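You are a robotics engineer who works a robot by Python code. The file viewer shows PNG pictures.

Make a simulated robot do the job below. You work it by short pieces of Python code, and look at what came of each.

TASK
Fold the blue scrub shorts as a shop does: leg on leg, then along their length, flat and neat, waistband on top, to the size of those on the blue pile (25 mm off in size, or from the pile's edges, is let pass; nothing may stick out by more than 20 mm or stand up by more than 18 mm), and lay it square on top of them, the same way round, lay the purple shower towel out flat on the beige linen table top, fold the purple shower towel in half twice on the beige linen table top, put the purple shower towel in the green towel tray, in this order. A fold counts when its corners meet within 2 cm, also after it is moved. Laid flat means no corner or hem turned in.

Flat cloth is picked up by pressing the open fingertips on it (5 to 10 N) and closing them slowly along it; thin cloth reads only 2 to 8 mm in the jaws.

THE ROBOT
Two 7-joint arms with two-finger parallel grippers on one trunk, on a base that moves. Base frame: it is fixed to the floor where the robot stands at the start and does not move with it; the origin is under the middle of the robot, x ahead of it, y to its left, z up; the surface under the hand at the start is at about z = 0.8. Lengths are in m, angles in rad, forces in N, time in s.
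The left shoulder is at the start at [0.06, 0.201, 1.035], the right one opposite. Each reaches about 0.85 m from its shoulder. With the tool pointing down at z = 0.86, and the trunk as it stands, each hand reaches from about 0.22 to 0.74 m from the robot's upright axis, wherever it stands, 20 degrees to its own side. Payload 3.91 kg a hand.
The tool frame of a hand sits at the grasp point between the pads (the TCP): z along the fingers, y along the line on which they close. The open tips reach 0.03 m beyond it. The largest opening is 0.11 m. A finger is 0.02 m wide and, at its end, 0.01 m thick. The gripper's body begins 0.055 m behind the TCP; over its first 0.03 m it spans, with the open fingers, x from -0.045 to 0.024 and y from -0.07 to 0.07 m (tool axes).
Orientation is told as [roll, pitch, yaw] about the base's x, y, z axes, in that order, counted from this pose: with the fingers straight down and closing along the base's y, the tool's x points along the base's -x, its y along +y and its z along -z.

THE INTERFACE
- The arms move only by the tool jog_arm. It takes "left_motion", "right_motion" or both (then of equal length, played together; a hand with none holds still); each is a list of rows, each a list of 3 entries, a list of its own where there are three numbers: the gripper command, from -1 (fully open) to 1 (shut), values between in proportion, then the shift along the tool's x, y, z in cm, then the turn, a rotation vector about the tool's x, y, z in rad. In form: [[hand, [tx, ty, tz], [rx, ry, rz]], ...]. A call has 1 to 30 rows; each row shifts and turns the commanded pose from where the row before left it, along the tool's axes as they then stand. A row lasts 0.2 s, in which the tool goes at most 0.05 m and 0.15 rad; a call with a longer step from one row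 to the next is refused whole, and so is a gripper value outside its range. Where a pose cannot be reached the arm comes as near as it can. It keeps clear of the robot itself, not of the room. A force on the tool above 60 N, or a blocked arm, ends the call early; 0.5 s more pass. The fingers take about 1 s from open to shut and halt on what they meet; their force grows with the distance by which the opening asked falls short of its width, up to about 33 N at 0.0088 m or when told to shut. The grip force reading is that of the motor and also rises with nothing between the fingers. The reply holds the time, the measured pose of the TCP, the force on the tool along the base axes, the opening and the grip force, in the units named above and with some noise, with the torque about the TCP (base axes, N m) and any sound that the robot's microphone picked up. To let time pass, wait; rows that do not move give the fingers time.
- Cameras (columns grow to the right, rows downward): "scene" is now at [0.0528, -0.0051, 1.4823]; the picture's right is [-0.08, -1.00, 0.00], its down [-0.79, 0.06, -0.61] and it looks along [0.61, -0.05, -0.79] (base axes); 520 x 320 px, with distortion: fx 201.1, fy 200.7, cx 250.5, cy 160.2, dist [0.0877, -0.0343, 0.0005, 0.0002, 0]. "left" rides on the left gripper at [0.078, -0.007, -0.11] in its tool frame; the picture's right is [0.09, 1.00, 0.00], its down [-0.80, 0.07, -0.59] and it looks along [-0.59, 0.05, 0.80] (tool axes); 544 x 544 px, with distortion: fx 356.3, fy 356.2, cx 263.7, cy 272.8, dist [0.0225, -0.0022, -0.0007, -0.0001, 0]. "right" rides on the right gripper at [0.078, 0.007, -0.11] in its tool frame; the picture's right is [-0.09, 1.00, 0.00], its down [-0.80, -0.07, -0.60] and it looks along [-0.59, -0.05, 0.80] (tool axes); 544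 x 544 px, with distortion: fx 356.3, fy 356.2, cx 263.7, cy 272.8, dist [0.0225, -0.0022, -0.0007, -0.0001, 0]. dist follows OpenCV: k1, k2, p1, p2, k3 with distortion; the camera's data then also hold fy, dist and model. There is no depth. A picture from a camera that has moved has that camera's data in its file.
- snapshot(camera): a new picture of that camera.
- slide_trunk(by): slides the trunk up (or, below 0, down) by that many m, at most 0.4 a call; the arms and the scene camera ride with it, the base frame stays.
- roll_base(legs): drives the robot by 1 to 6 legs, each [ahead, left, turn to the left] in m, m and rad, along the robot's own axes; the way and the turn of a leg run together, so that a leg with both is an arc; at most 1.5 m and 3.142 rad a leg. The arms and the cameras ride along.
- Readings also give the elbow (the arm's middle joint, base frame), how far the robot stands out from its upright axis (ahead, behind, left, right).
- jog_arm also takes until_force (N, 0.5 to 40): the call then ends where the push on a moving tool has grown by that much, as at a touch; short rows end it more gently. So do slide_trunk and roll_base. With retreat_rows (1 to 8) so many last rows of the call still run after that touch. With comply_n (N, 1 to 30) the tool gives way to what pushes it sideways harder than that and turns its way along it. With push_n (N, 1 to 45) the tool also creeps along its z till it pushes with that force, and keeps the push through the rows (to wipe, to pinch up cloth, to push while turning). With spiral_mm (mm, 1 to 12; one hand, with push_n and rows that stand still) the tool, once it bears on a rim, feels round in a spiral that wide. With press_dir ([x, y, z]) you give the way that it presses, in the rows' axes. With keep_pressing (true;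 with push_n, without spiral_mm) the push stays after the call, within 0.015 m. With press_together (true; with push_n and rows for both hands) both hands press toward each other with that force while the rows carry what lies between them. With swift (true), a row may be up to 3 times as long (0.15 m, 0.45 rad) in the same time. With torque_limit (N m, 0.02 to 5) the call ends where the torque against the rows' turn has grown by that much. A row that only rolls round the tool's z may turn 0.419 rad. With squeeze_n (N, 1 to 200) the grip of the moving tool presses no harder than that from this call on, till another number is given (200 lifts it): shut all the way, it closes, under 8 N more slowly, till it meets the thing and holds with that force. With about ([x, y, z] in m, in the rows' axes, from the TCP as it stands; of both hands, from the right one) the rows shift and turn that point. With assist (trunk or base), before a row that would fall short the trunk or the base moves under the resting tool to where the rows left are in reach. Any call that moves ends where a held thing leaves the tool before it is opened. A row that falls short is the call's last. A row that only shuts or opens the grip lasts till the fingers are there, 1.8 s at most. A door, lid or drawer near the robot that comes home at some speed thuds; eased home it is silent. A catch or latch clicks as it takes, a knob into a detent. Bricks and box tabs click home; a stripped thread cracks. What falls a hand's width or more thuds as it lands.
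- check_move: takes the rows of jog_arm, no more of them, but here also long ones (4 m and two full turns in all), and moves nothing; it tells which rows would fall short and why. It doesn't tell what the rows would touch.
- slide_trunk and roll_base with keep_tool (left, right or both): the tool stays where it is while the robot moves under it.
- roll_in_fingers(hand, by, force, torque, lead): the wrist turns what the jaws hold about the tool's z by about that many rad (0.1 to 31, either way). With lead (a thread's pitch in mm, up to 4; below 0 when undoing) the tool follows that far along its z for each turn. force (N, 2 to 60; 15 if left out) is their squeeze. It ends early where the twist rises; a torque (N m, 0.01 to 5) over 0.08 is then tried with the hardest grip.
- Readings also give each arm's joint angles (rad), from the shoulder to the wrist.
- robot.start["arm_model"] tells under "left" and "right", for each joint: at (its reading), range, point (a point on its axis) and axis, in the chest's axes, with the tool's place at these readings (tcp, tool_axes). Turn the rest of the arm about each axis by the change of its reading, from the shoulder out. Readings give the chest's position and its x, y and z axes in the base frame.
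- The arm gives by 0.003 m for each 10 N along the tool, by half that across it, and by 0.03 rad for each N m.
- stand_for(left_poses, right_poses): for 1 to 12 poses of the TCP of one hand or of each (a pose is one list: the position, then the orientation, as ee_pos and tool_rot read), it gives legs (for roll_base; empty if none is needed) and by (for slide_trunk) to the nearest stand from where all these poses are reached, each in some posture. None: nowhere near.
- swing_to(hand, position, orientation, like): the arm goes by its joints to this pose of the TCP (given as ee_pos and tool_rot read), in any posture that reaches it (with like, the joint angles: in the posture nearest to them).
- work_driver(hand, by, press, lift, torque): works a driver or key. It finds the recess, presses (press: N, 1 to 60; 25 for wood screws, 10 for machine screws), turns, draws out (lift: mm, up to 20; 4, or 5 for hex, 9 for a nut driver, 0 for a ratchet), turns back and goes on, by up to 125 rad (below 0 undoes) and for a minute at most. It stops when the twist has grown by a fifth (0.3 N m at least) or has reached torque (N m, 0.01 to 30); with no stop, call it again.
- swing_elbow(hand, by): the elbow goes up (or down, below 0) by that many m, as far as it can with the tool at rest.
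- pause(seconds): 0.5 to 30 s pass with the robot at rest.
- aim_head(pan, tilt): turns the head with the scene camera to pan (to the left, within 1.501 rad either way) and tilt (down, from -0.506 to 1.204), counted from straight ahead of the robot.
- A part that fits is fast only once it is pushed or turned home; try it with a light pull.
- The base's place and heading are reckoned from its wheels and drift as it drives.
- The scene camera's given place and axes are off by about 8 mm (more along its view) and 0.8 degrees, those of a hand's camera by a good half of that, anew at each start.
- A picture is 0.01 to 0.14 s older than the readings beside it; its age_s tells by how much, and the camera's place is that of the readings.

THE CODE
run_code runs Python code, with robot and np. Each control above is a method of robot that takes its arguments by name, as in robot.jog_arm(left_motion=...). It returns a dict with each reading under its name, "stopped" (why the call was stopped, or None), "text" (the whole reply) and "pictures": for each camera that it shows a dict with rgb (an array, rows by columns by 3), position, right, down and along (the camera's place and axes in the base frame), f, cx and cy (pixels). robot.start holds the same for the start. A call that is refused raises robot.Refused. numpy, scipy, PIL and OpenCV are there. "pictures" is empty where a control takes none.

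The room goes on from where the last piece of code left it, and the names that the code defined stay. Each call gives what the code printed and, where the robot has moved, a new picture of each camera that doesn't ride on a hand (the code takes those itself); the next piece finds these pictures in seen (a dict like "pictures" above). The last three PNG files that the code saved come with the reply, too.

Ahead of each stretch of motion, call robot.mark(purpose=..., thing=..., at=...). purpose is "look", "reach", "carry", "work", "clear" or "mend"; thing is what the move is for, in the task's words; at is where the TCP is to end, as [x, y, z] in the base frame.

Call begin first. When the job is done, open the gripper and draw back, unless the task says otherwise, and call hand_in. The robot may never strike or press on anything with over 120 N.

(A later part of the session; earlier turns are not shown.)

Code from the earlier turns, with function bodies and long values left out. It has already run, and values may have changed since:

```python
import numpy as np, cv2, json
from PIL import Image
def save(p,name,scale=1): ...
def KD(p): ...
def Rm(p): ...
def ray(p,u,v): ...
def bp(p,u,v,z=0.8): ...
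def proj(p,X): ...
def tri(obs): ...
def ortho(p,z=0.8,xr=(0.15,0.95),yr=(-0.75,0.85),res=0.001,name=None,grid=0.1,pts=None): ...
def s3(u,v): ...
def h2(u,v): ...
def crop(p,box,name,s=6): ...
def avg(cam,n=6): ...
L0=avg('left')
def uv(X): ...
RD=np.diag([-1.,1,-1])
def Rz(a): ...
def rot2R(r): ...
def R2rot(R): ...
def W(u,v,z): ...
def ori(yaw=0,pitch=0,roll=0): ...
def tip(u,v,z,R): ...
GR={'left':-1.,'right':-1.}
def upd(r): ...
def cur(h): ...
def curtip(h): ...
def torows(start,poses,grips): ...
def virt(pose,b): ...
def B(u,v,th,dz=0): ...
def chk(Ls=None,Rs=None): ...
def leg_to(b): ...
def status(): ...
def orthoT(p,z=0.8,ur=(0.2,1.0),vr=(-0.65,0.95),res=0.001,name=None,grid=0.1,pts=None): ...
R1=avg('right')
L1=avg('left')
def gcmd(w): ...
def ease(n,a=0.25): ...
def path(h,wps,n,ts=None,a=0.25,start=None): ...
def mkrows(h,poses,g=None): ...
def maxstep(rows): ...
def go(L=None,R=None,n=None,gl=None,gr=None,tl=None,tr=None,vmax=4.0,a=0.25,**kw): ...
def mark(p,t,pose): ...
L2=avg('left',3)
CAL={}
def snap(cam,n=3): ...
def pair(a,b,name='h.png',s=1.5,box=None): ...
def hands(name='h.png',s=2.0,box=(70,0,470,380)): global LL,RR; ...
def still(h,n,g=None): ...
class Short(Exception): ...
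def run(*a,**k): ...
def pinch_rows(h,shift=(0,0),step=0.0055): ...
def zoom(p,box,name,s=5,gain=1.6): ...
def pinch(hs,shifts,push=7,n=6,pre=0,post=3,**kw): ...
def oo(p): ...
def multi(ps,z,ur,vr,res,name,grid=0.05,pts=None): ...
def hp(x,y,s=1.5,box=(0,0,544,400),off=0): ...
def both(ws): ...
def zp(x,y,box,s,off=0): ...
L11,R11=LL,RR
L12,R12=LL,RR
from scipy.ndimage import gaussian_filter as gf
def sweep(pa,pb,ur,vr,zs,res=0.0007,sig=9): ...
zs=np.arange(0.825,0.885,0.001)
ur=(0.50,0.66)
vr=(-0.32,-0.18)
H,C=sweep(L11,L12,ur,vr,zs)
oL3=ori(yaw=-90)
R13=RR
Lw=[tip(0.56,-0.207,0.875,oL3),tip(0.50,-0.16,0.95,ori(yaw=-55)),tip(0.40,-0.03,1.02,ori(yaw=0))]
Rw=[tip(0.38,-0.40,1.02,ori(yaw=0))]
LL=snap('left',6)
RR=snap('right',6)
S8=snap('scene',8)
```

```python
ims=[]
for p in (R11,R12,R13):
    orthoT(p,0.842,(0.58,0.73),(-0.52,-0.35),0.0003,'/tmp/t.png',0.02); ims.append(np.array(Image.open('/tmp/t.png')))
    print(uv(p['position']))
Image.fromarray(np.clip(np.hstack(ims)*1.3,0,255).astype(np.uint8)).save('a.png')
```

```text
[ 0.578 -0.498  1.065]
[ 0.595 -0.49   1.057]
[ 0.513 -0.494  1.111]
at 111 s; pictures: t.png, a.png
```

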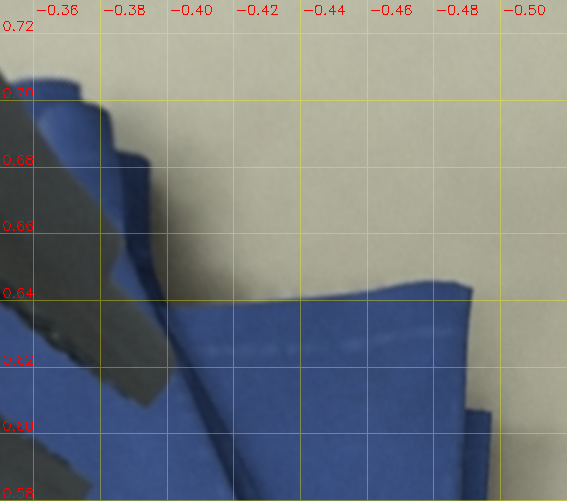

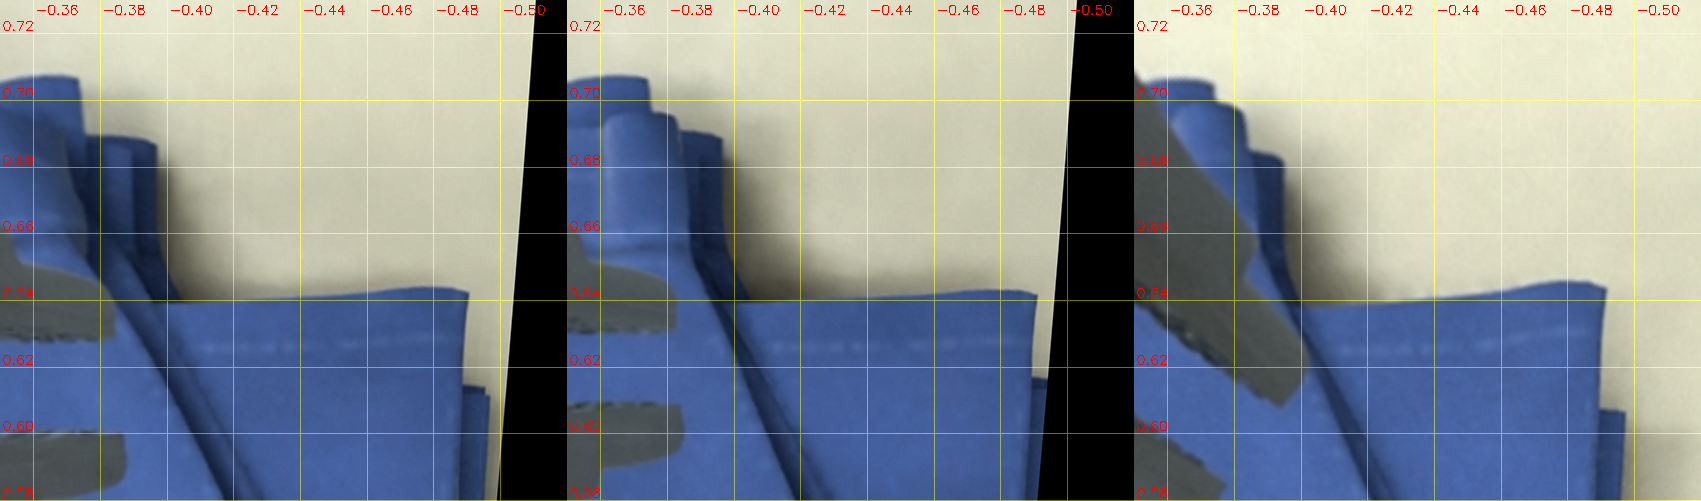

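```python
b=B(-0.01,0.28,0)
mark('reach','purple shower towel',tip(0.45,0.645,0.86,ori()))
r=upd(robot.roll_base(legs=[leg_to(b)])); status()
LL=snap('left',6);RR=snap('right',6);S9=snap('scene',8); L14=LL
pair(LL,RR,'h.png',1.5,(0,0,544,400)); crop(S9,(60,100,260,260),'a.png',7)
ims=[]
for p in (L0,R1,L1,L2):
    orthoT(p,0.83,(0.33,0.70),(0.56,0.84),0.0007,'/tmp/t.png',0.05); ims.append(np.array(Image.open('/tmp/t.png')))
Image.fromarray(np.clip(np.hstack(ims)*1.3,0,255).astype(np.uint8)).save('b.png'); pair(LL,RR,'h.png',1.5,(0,0,544,400));crop(S9,(60,100,260,260),'a.png',7)
```

```text
t 114.0 stopped None base uv [-0.018  0.271] th 0.6
left tip [0.38  0.54  1.017] rot [0.0, 0.003, -0.119] F [0.3, 0.0, 0.0] gap 0.0697 g 0.1 q [0.267, 0.304, 0.246, 1.963, -0.531, 0.944, 0.302]
right tip [0.365 0.171 1.021] rot [-0.005, 0.002, -0.117] F [-0.2, 0.3, -0.1] gap 0.05 g 0.1 q [-0.358, 0.424, 0.033, 1.993, -0.438, 0.913, 0.686]
at 114 s; pictures: scene, b.png, h.png, a.png
```

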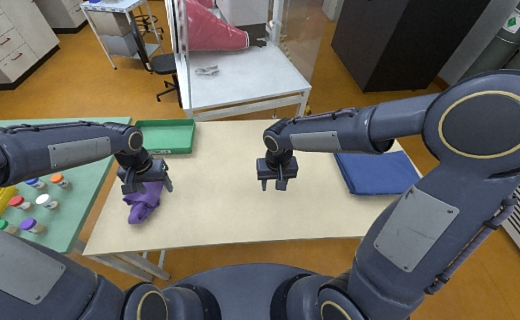

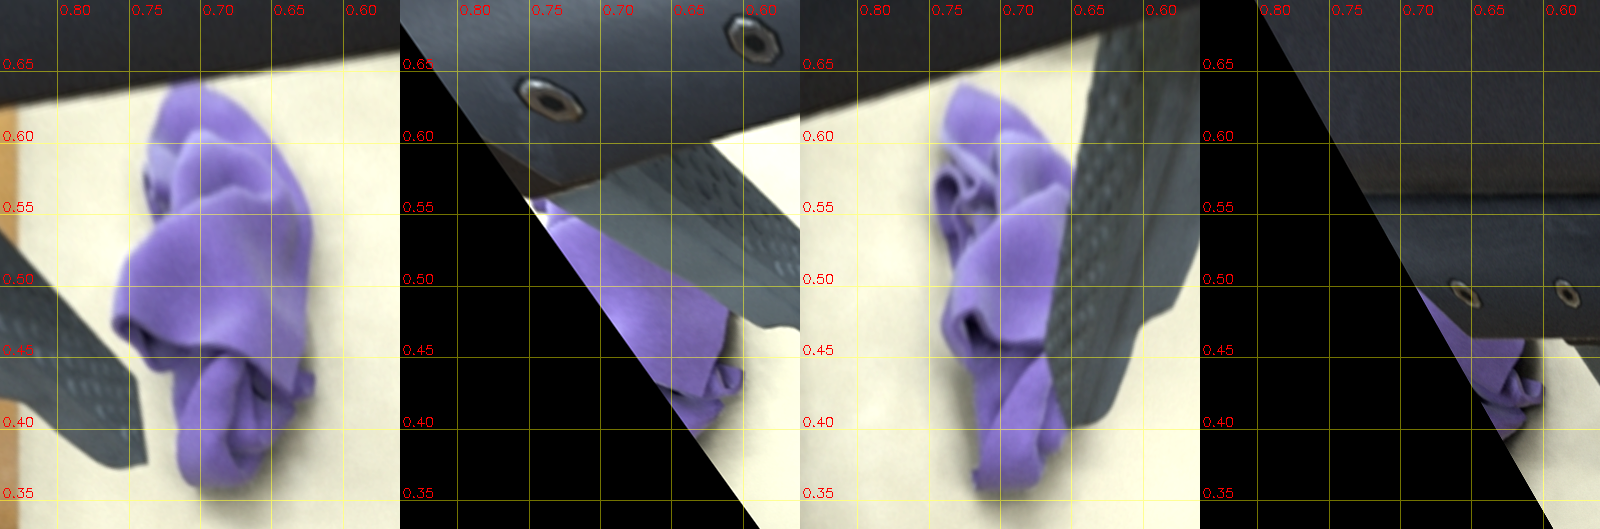

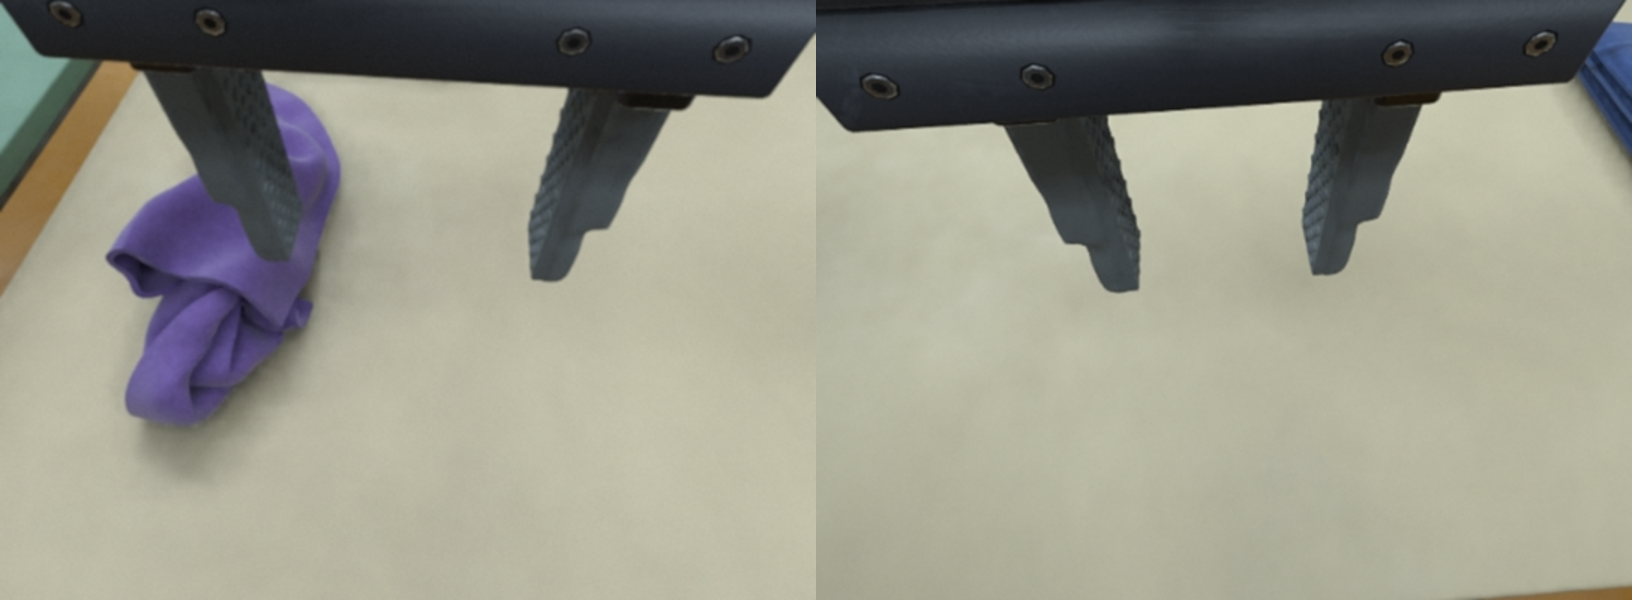

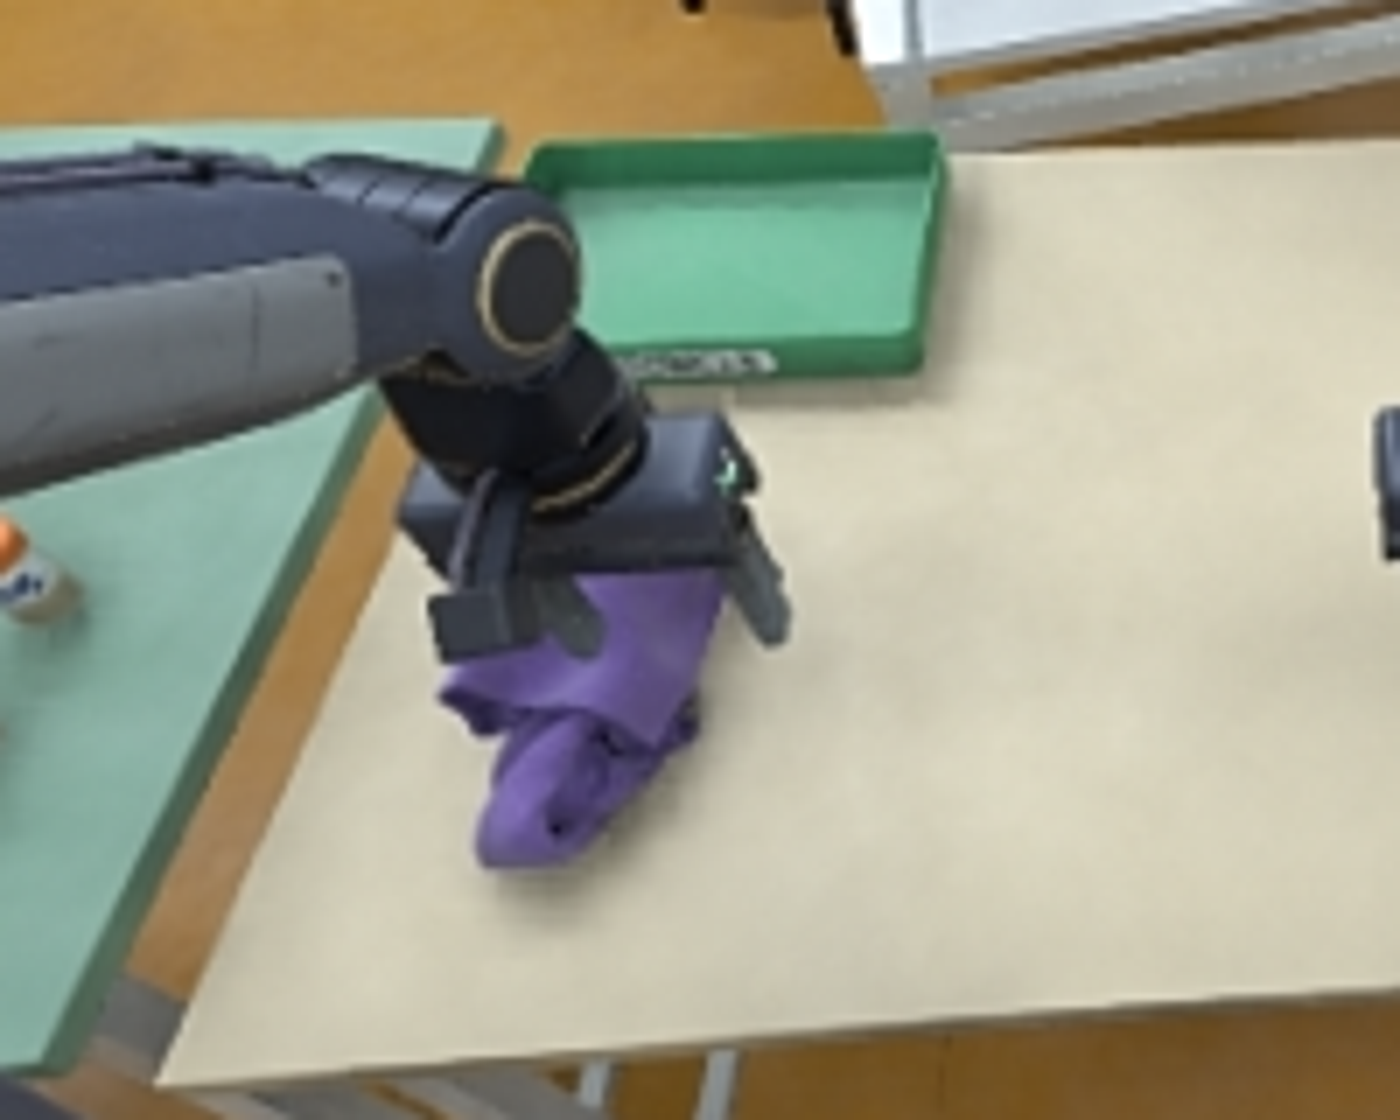

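```python
def cal(p,h,R):
    q=dict(p); q['position']=np.array(p['position'])+R@CAL[h]; return q
L0c=cal(L0,'left',RD); R1c=cal(R1,'right',Rz(0.14)@RD); L2c=cal(L2,'left',Rz(-0.134)@RD)
b1=(300,100,500,360); zoom(L14,b1,'a.png',5,1.6)
b2=(460,240,544,360); b3=(440,180,544,290)
zoom(R1c,(460,240,544,360),'/tmp/1.png',8,1.6); zoom(L2c,(440,250,544,370),'/tmp/2.png',8,1.6)
Image.fromarray(np.hstack([np.array(Image.open(f'/tmp/{k}.png')) for k in '12'])).save('b.png')
zoom(L14,b1,'a.png',5,1.6)
zoom(L0c,(280,190,400,350),'c.png',7,1.6)
```

```text
at 114 s; pictures: b.png, a.png, c.png
```

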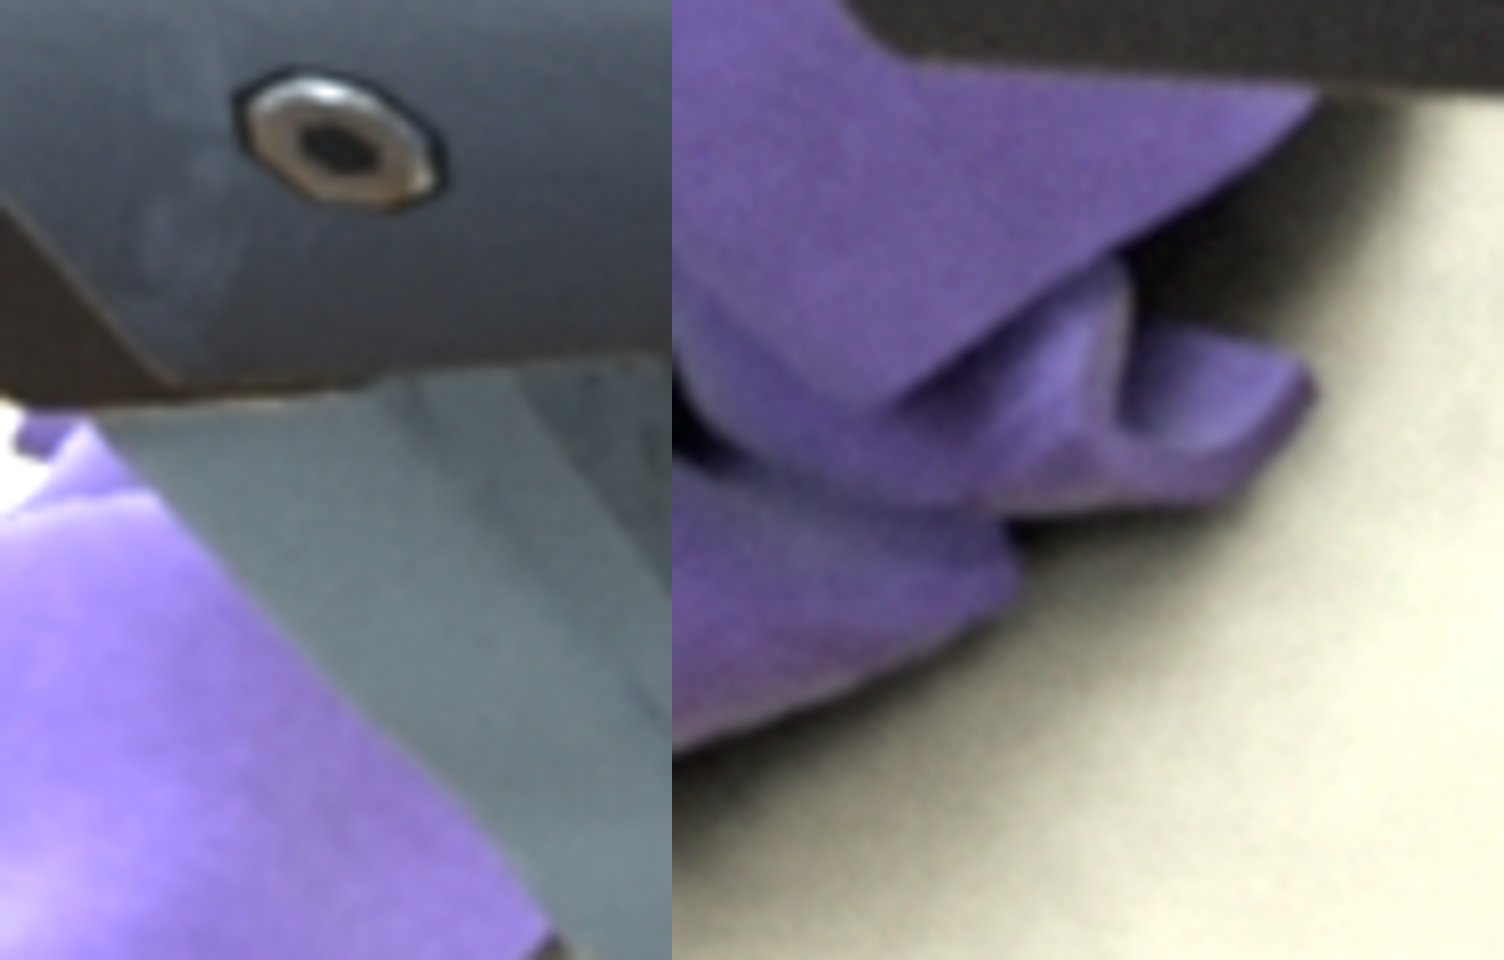

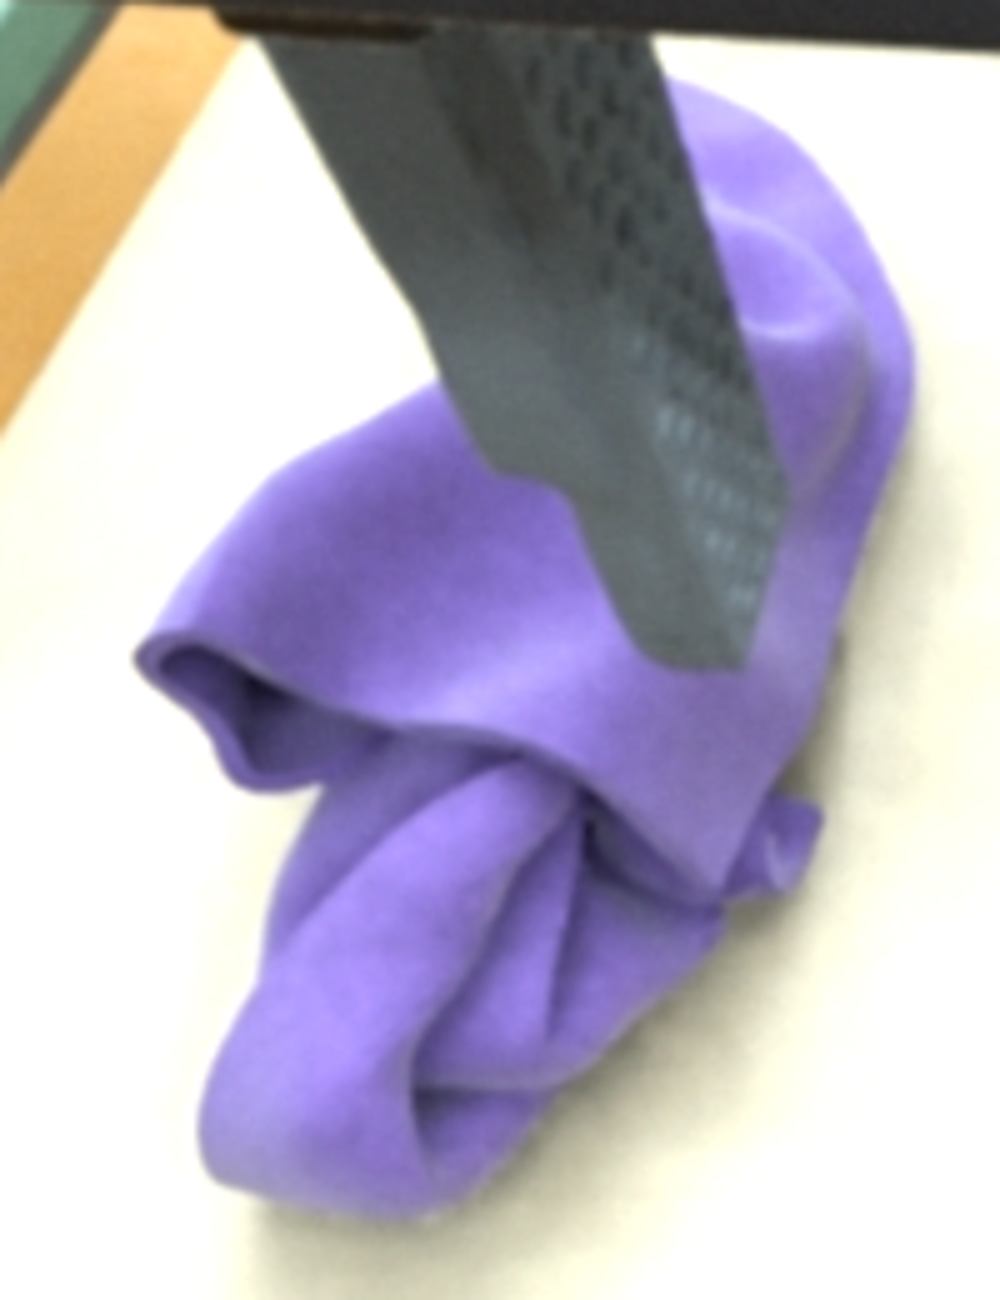

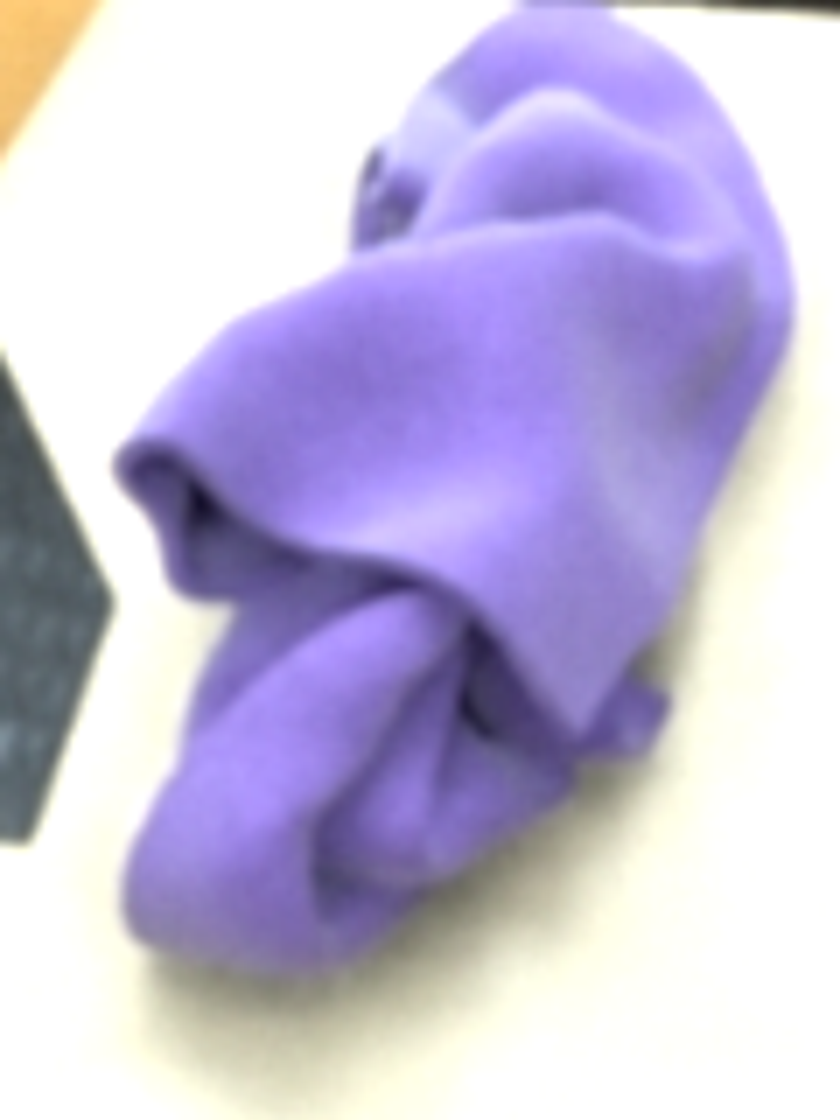

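```python
bL14=(300,100,500,360); bL0=(280,190,400,350); bL2=(440,250,544,370)
def T3(ob): X,e=tri(ob); return uv(X),e
print('C1 L0/L2',T3([(L0c,*zp(578,740,bL0,7)),(L2c,*zp(865,425,bL2,8,672))]))
print('C1 L14/L2',T3([(L14,*zp(716,893,bL14,5)),(L2c,*zp(865,425,bL2,8,672))]))
print('C1 L14/S9',T3([(L14,*zp(716,893,bL14,5)),(S9,60+655/7-.5,100+748/7-.5)]))
print('C2 L0/L2',T3([(L0c,*zp(672,695,bL0,7)),(L2c,*zp(1318,380,bL2,8,672))]))
print('C2 L14/L2',T3([(L14,*zp(822,810,bL14,5)),(L2c,*zp(1318,380,bL2,8,672))]))
print('loop L0/L1',T3([(L0c,*zp(140,440,bL0,7)),(cal(L1,'left',Rz(0.14)@RD),*h2(375,540))]))
print('top L0/L1',T3([(L0c,*zp(420,572,bL0,7)),(cal(L1,'left',Rz(0.14)@RD),*h2(305,497))]))
multi([L0c,L14,L2c,R1c],0.836,(0.37,0.53),(0.57,0.73),0.0004,'a.png',0.02)
```

```text
C1 L0/L2 (array([0.423, 0.634, 0.823]), [array([-0. ,  0.1]), array([ 0.1, -0.1])])
C1 L14/L2 (array([0.42 , 0.631, 0.827]), [array([ 0.1, -0.2]), array([-0.3,  0.2])])
C1 L14/S9 (array([0.422, 0.633, 0.82 ]), [array([ 0.6, -0.6]), array([ 0.2, -0.2])])
C2 L0/L2 (array([0.456, 0.626, 0.795]), [array([-0.2,  0.3]), array([ 0.5, -0.6])])
C2 L14/L2 (array([0.45 , 0.621, 0.801]), [array([-0.3,  0.3]), array([ 0.5, -0.3])])
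loop L0/L1 (array([0.444, 0.73 , 0.87 ]), [array([ 0.1, -1.1]), array([-0.3,  1.2])])
top L0/L1 (array([0.444, 0.674, 0.842]), [array([ 0. , -0.2]), array([-0.1,  0.2])])
at 114 s; pictures: t.png, a.png
```

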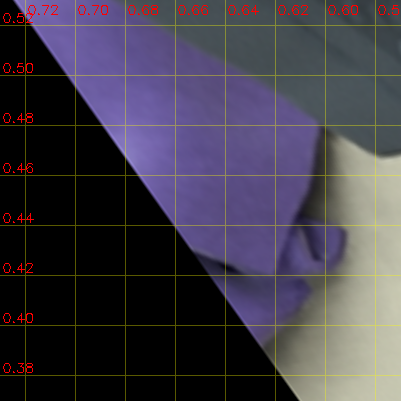

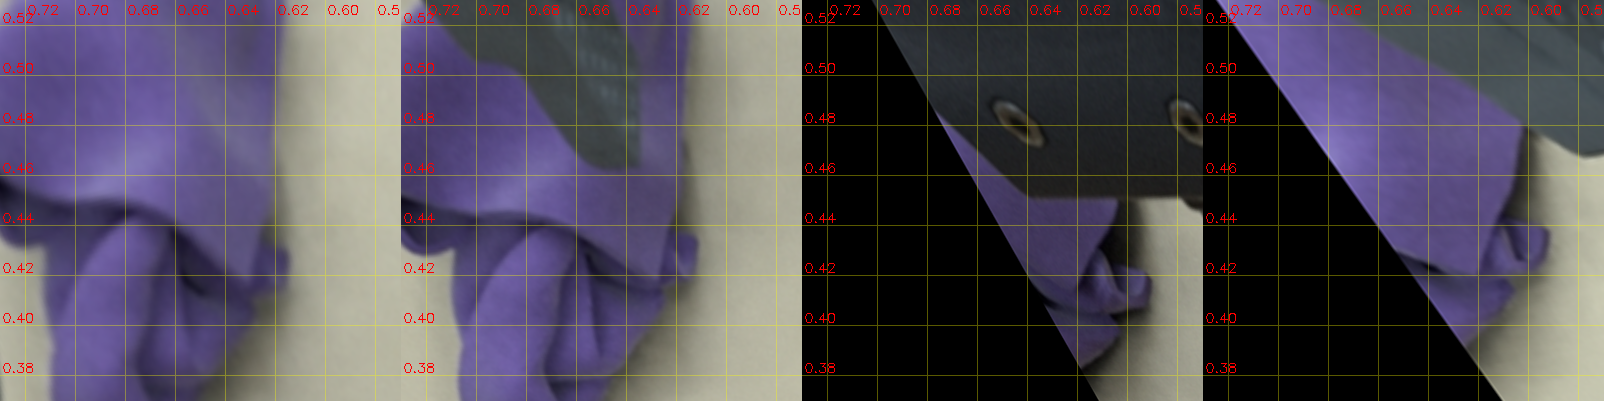

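```python
oT=ori(roll=42)
g=np.array([0.44,0.64,0.826]); d=np.array([0,np.sin(np.radians(42)),-np.cos(np.radians(42))])
pre=g-0.05*d
mark('reach','purple shower towel',tip(*g,oT))
r=go([tip(0.425,0.565,0.92,ori(roll=28)),tip(*pre,oT)],None,gl=gcmd(0.035)); status()
LL=snap('left',6); L15=LL
zoom(LL,(120,80,480,380),'a.png',4,1.6)
```

```text
t 116.7 stopped None base uv [-0.018  0.271] th 0.6
left tip [0.44  0.608 0.862] rot [0.733, 0.0, -0.131] F [0.6, -0.6, 0.0] gap 0.0347 g 0.0 q [-0.093, 1.009, -0.148, 1.77, -1.318, 1.004, 1.129]
right tip [0.365 0.172 1.021] rot [-0.005, 0.002, -0.115] F [0.2, 0.3, 0.0] gap 0.05 g 0.1 q [-0.358, 0.424, 0.033, 1.995, -0.438, 0.911, 0.686]
at 117 s; pictures: scene, a.png
```

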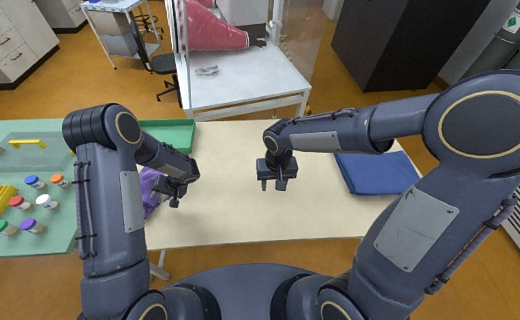

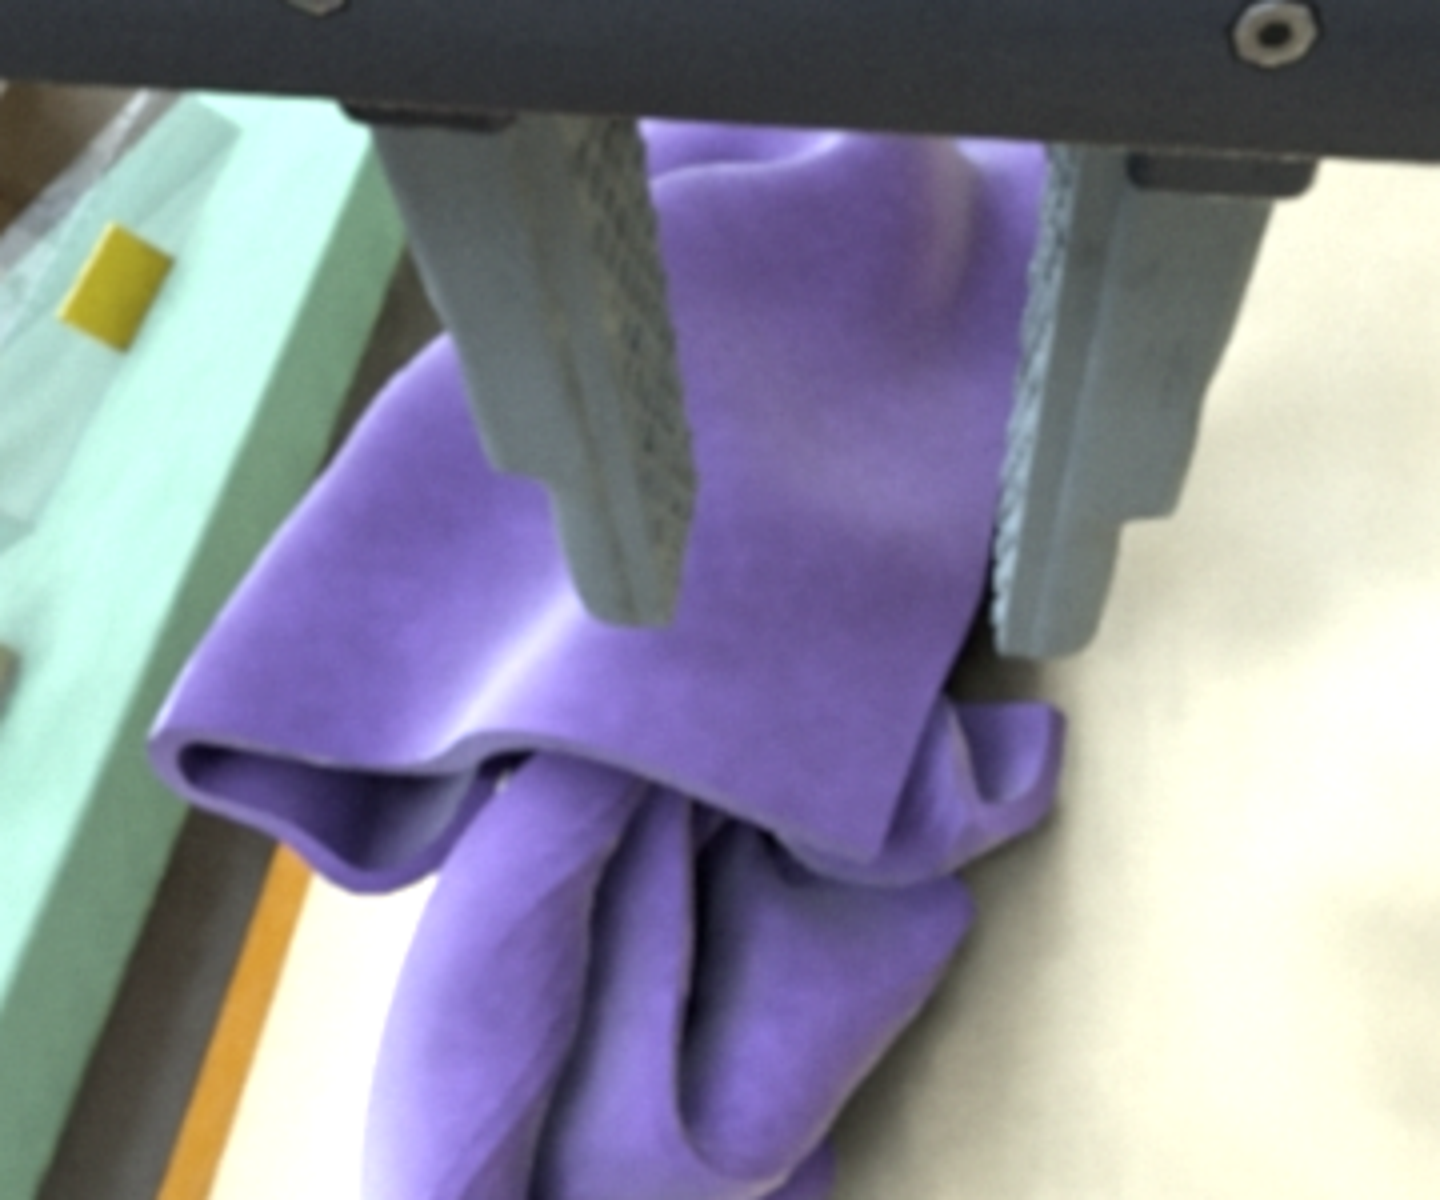

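```python
b15=(120,80,480,380)
def curve3(pa,A_,pb,B_):
    B_=np.array(B_); t=np.linspace(0,len(B_)-1,200); Bc=np.stack([np.interp(t,np.arange(len(B_)),B_[:,k]) for k in (0,1)],1)
    out=[]
    for a in A_:
        d=ray(pa,*a); s=np.linspace(0.1,0.4,1500); X=np.array(pa['position'])+s[:,None]*d
        q=proj(pb,X); D=np.linalg.norm(q[:,None]-Bc[None],axis=2).min(1); out.append((uv(X[D.argmin()]),round(D.min(),1)))
    return out
eA=[zp(*q,b15,4) for q in [(875,858),(908,770),(940,690),(968,625),(990,560)]]
eB=[zp(*q,bL2,8,672) for q in [(865,425),(1000,320),(1115,245),(1250,160),(1320,92)]]
for o in curve3(L15,eA,L2c,eB): print(o)
print('C1',T3([(L15,*zp(875,858,b15,4)),(L14,*zp(716,893,bL14,5))]))
print('C2',T3([(L15,*zp(1062,712,b15,4)),(L14,*zp(822,810,bL14,5))]))
print('curl top',T3([(L15,*zp(952,700,b15,4)),(L2c,*zp(1120,265,bL2,8,672))]))
print('curl low',T3([(L15,*zp(985,803,b15,4)),(L2c,*zp(1125,435,bL2,8,672))]))
print('hem top',T3([(L15,*zp(530,738,b15,4)),(L14,*zp(520,735,bL14,5))]))
```

```text
(array([0.424, 0.634, 0.823]), np.float64(0.1))
(array([0.435, 0.629, 0.824]), np.float64(0.1))
(array([0.448, 0.628, 0.82 ]), np.float64(0.0))
(array([0.459, 0.626, 0.817]), np.float64(0.0))
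(array([0.469, 0.621, 0.818]), np.float64(0.1))
C1 (array([0.421, 0.631, 0.827]), [array([-0. , -2.1]), array([-0.4,  1.1])])
C2 (array([0.451, 0.621, 0.8  ]), [array([ 0. , -0.7]), array([-0.2,  0.3])])
curl top (array([0.448, 0.628, 0.817]), [array([ 0.9, -0.2]), array([-1. , -0.2])])
curl low (array([0.435, 0.626, 0.81 ]), [array([-0.3,  0.1]), array([0.2, 0.1])])
hem top (array([0.433, 0.663, 0.861]), [array([-0.1,  0.2]), array([ 0. , -0.1])])
at 117 s; pictures: none, as the robot has not moved
```

```python
oT=ori(roll=48)
g=np.array([0.454,0.6395,0.8245]); d=np.array([0,np.sin(np.radians(48)),-np.cos(np.radians(48))])
mark('reach','purple shower towel',tip(*g,oT))
r=go([tip(*(g-0.02*d),oT),tip(*g,oT)],None,n=6); status()
LL=snap('left',4); zoom(LL,(120,80,480,380),'a.png',4,1.6)
```

```text
t 118.2 stopped None base uv [-0.018  0.271] th 0.6
left tip [0.455 0.639 0.825] rot [0.836, -0.002, -0.138] F [0.4, -1.0, 0.6] gap 0.0347 g 0.0 q [-0.068, 1.164, -0.222, 1.651, -1.389, 1.007, 1.178]
right tip [0.365 0.171 1.021] rot [-0.005, 0.002, -0.117] F [0.1, 0.1, 0.0] gap 0.05 g 0.1 q [-0.36, 0.424, 0.033, 1.997, -0.438, 0.911, 0.686]
at 118 s; pictures: scene, a.png
```

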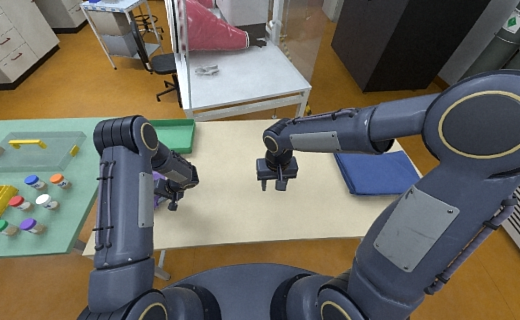

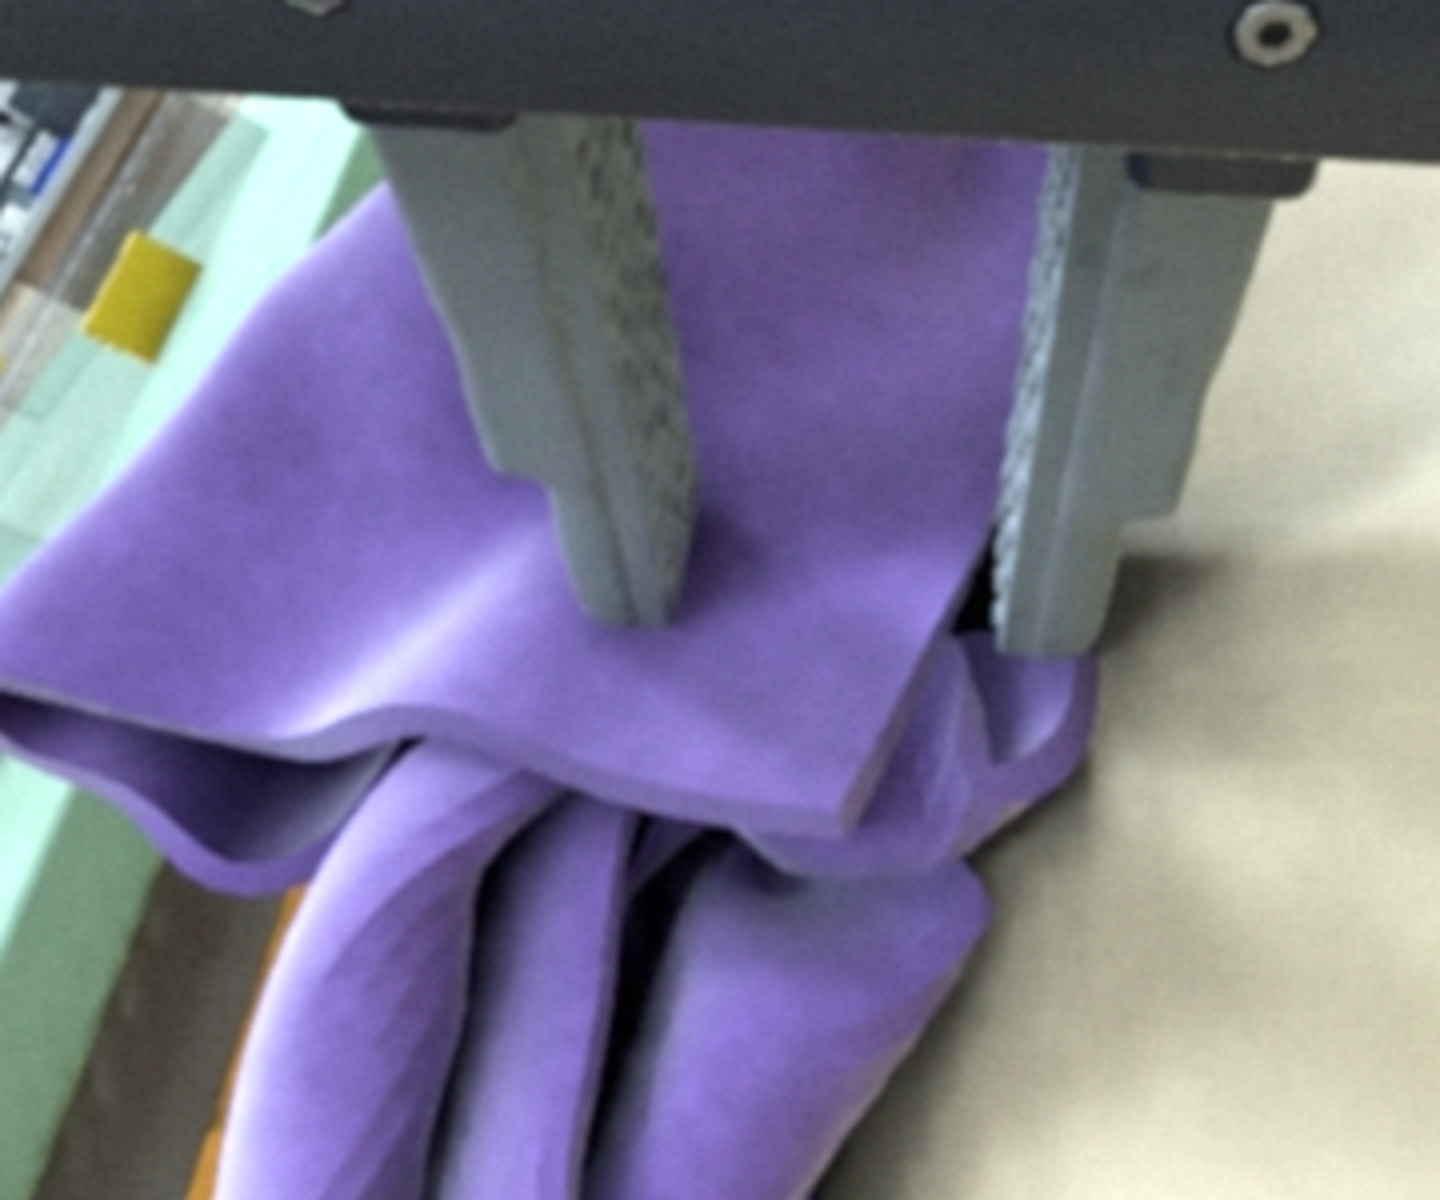

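```python
mark('work','purple shower towel',cur('left')[0])
ws=[0.028,0.021,0.014,0,0]
rows=[[gcmd(w),[0,dy,0],[0,0,0]] for w,dy in zip(ws,[0.05,0.2,0.2,0.2,0.1])]+[[1.,[0,0,0],[0,0,0]]]*2
r=upd(robot.jog_arm(left_motion=rows)); GR['left']=1.; status()
LL=snap('left',4); zoom(LL,(120,80,480,380),'a.png',4,1.6)
```

```text
t 120.2 stopped None base uv [-0.018  0.271] th 0.6
left tip [0.454 0.644 0.831] rot [0.836, 0.002, -0.138] F [0.4, -0.6, -0.1] gap 0.0024 g 32.9 q [-0.065, 1.145, -0.225, 1.66, -1.389, 1.005, 1.162]
right tip [0.365 0.171 1.021] rot [-0.005, 0.002, -0.117] F [0.0, 0.2, -0.2] gap 0.05 g 0.0 q [-0.36, 0.424, 0.033, 1.995, -0.438, 0.911, 0.686]
at 120 s; pictures: scene, a.png
```

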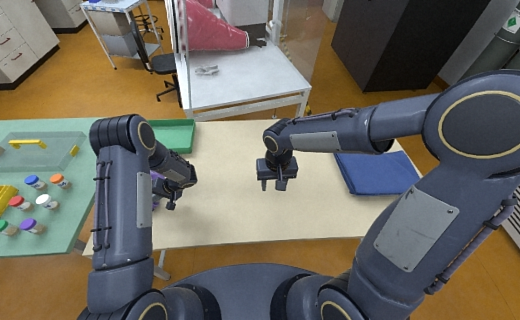

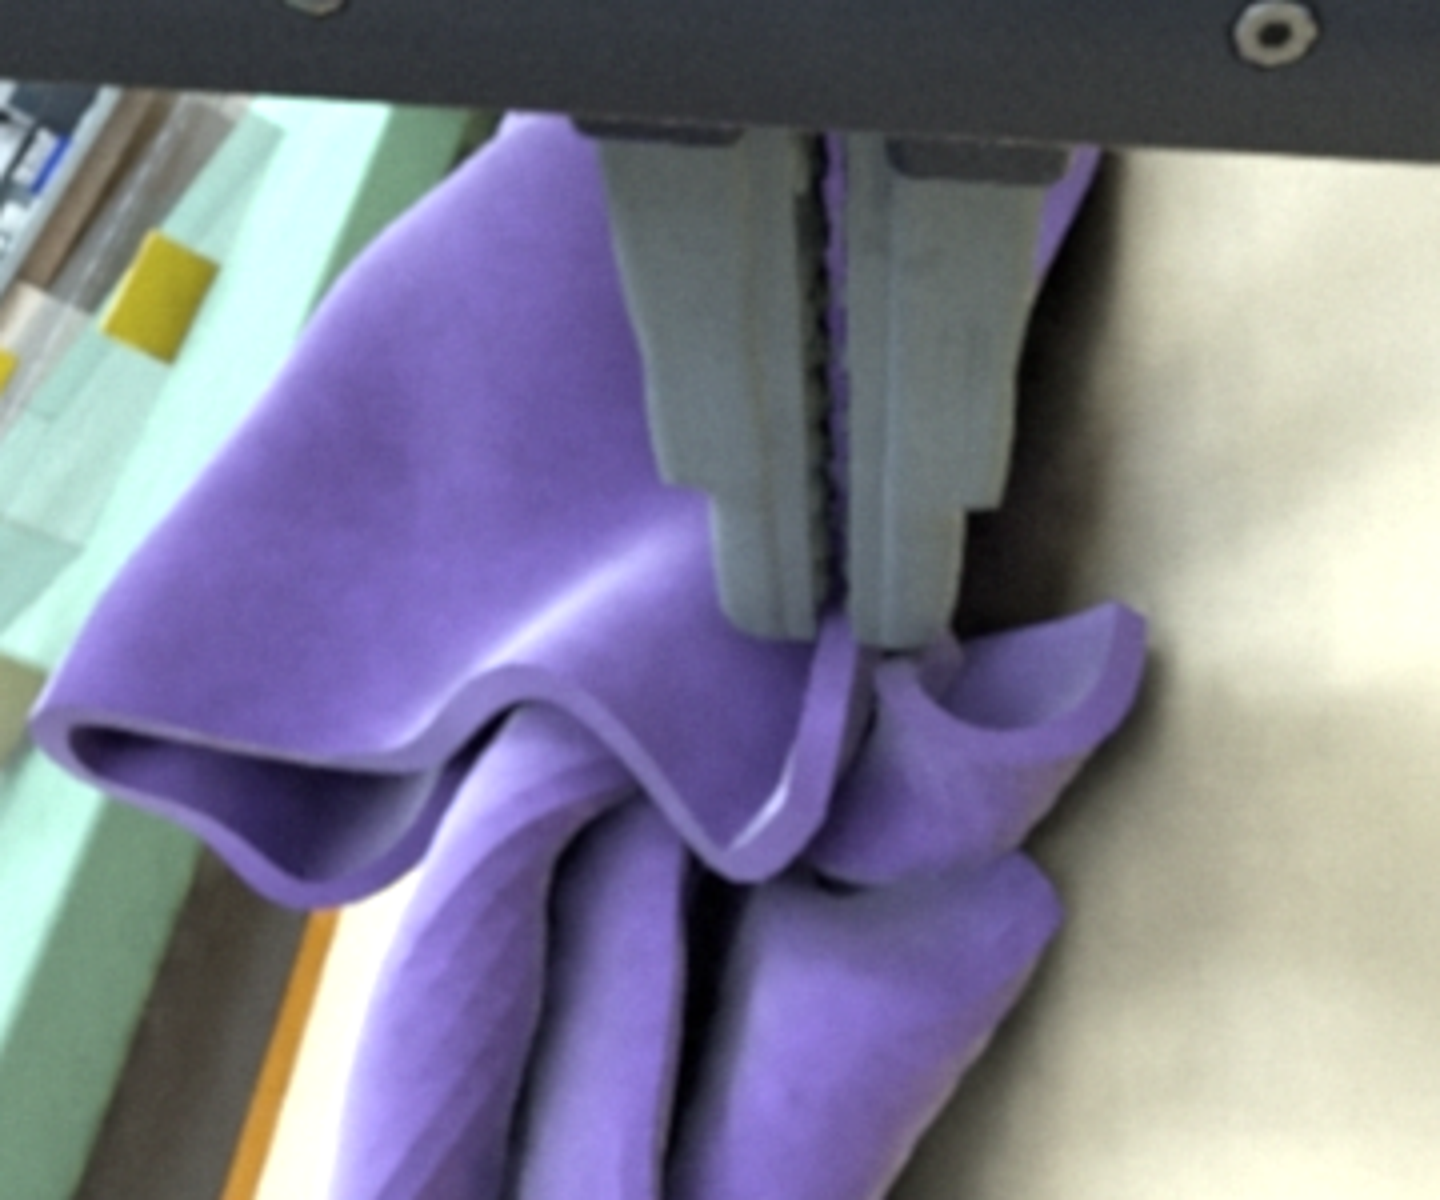

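```python
Lw=[tip(0.458,0.635,0.90,ori(roll=38)),tip(0.48,0.57,1.04,ori(roll=15,pitch=10)),tip(0.52,0.47,1.17,ori(roll=0,pitch=25))]
Rw=[tip(0.37,0.02,1.02,ori())]
mark('carry','purple shower towel',Lw[-1])
r=go(Lw,None,vmax=3.5); status()
LL=snap('left',3); RR=snap('right',3); S10=snap('scene',5)
pair(LL,RR,'h.png',1.5,(0,0,544,400)); crop(S10,(80,30,320,260),'a.png',5)
```

```text
t 123.5 stopped None base uv [-0.018  0.271] th 0.6
left tip [0.519 0.47  1.17 ] rot [0.0, -0.434, -0.136] F [0.3, 0.2, -0.6] gap 0.0019 g 33.0 q [-0.024, 0.288, 0.265, 1.621, -0.613, 0.965, 0.463]
right tip [0.365 0.172 1.021] rot [-0.005, 0.002, -0.115] F [0.1, 0.3, 0.0] gap 0.05 g 0.2 q [-0.358, 0.424, 0.035, 1.993, -0.438, 0.913, 0.686]
at 124 s; pictures: scene, h.png, a.png
```

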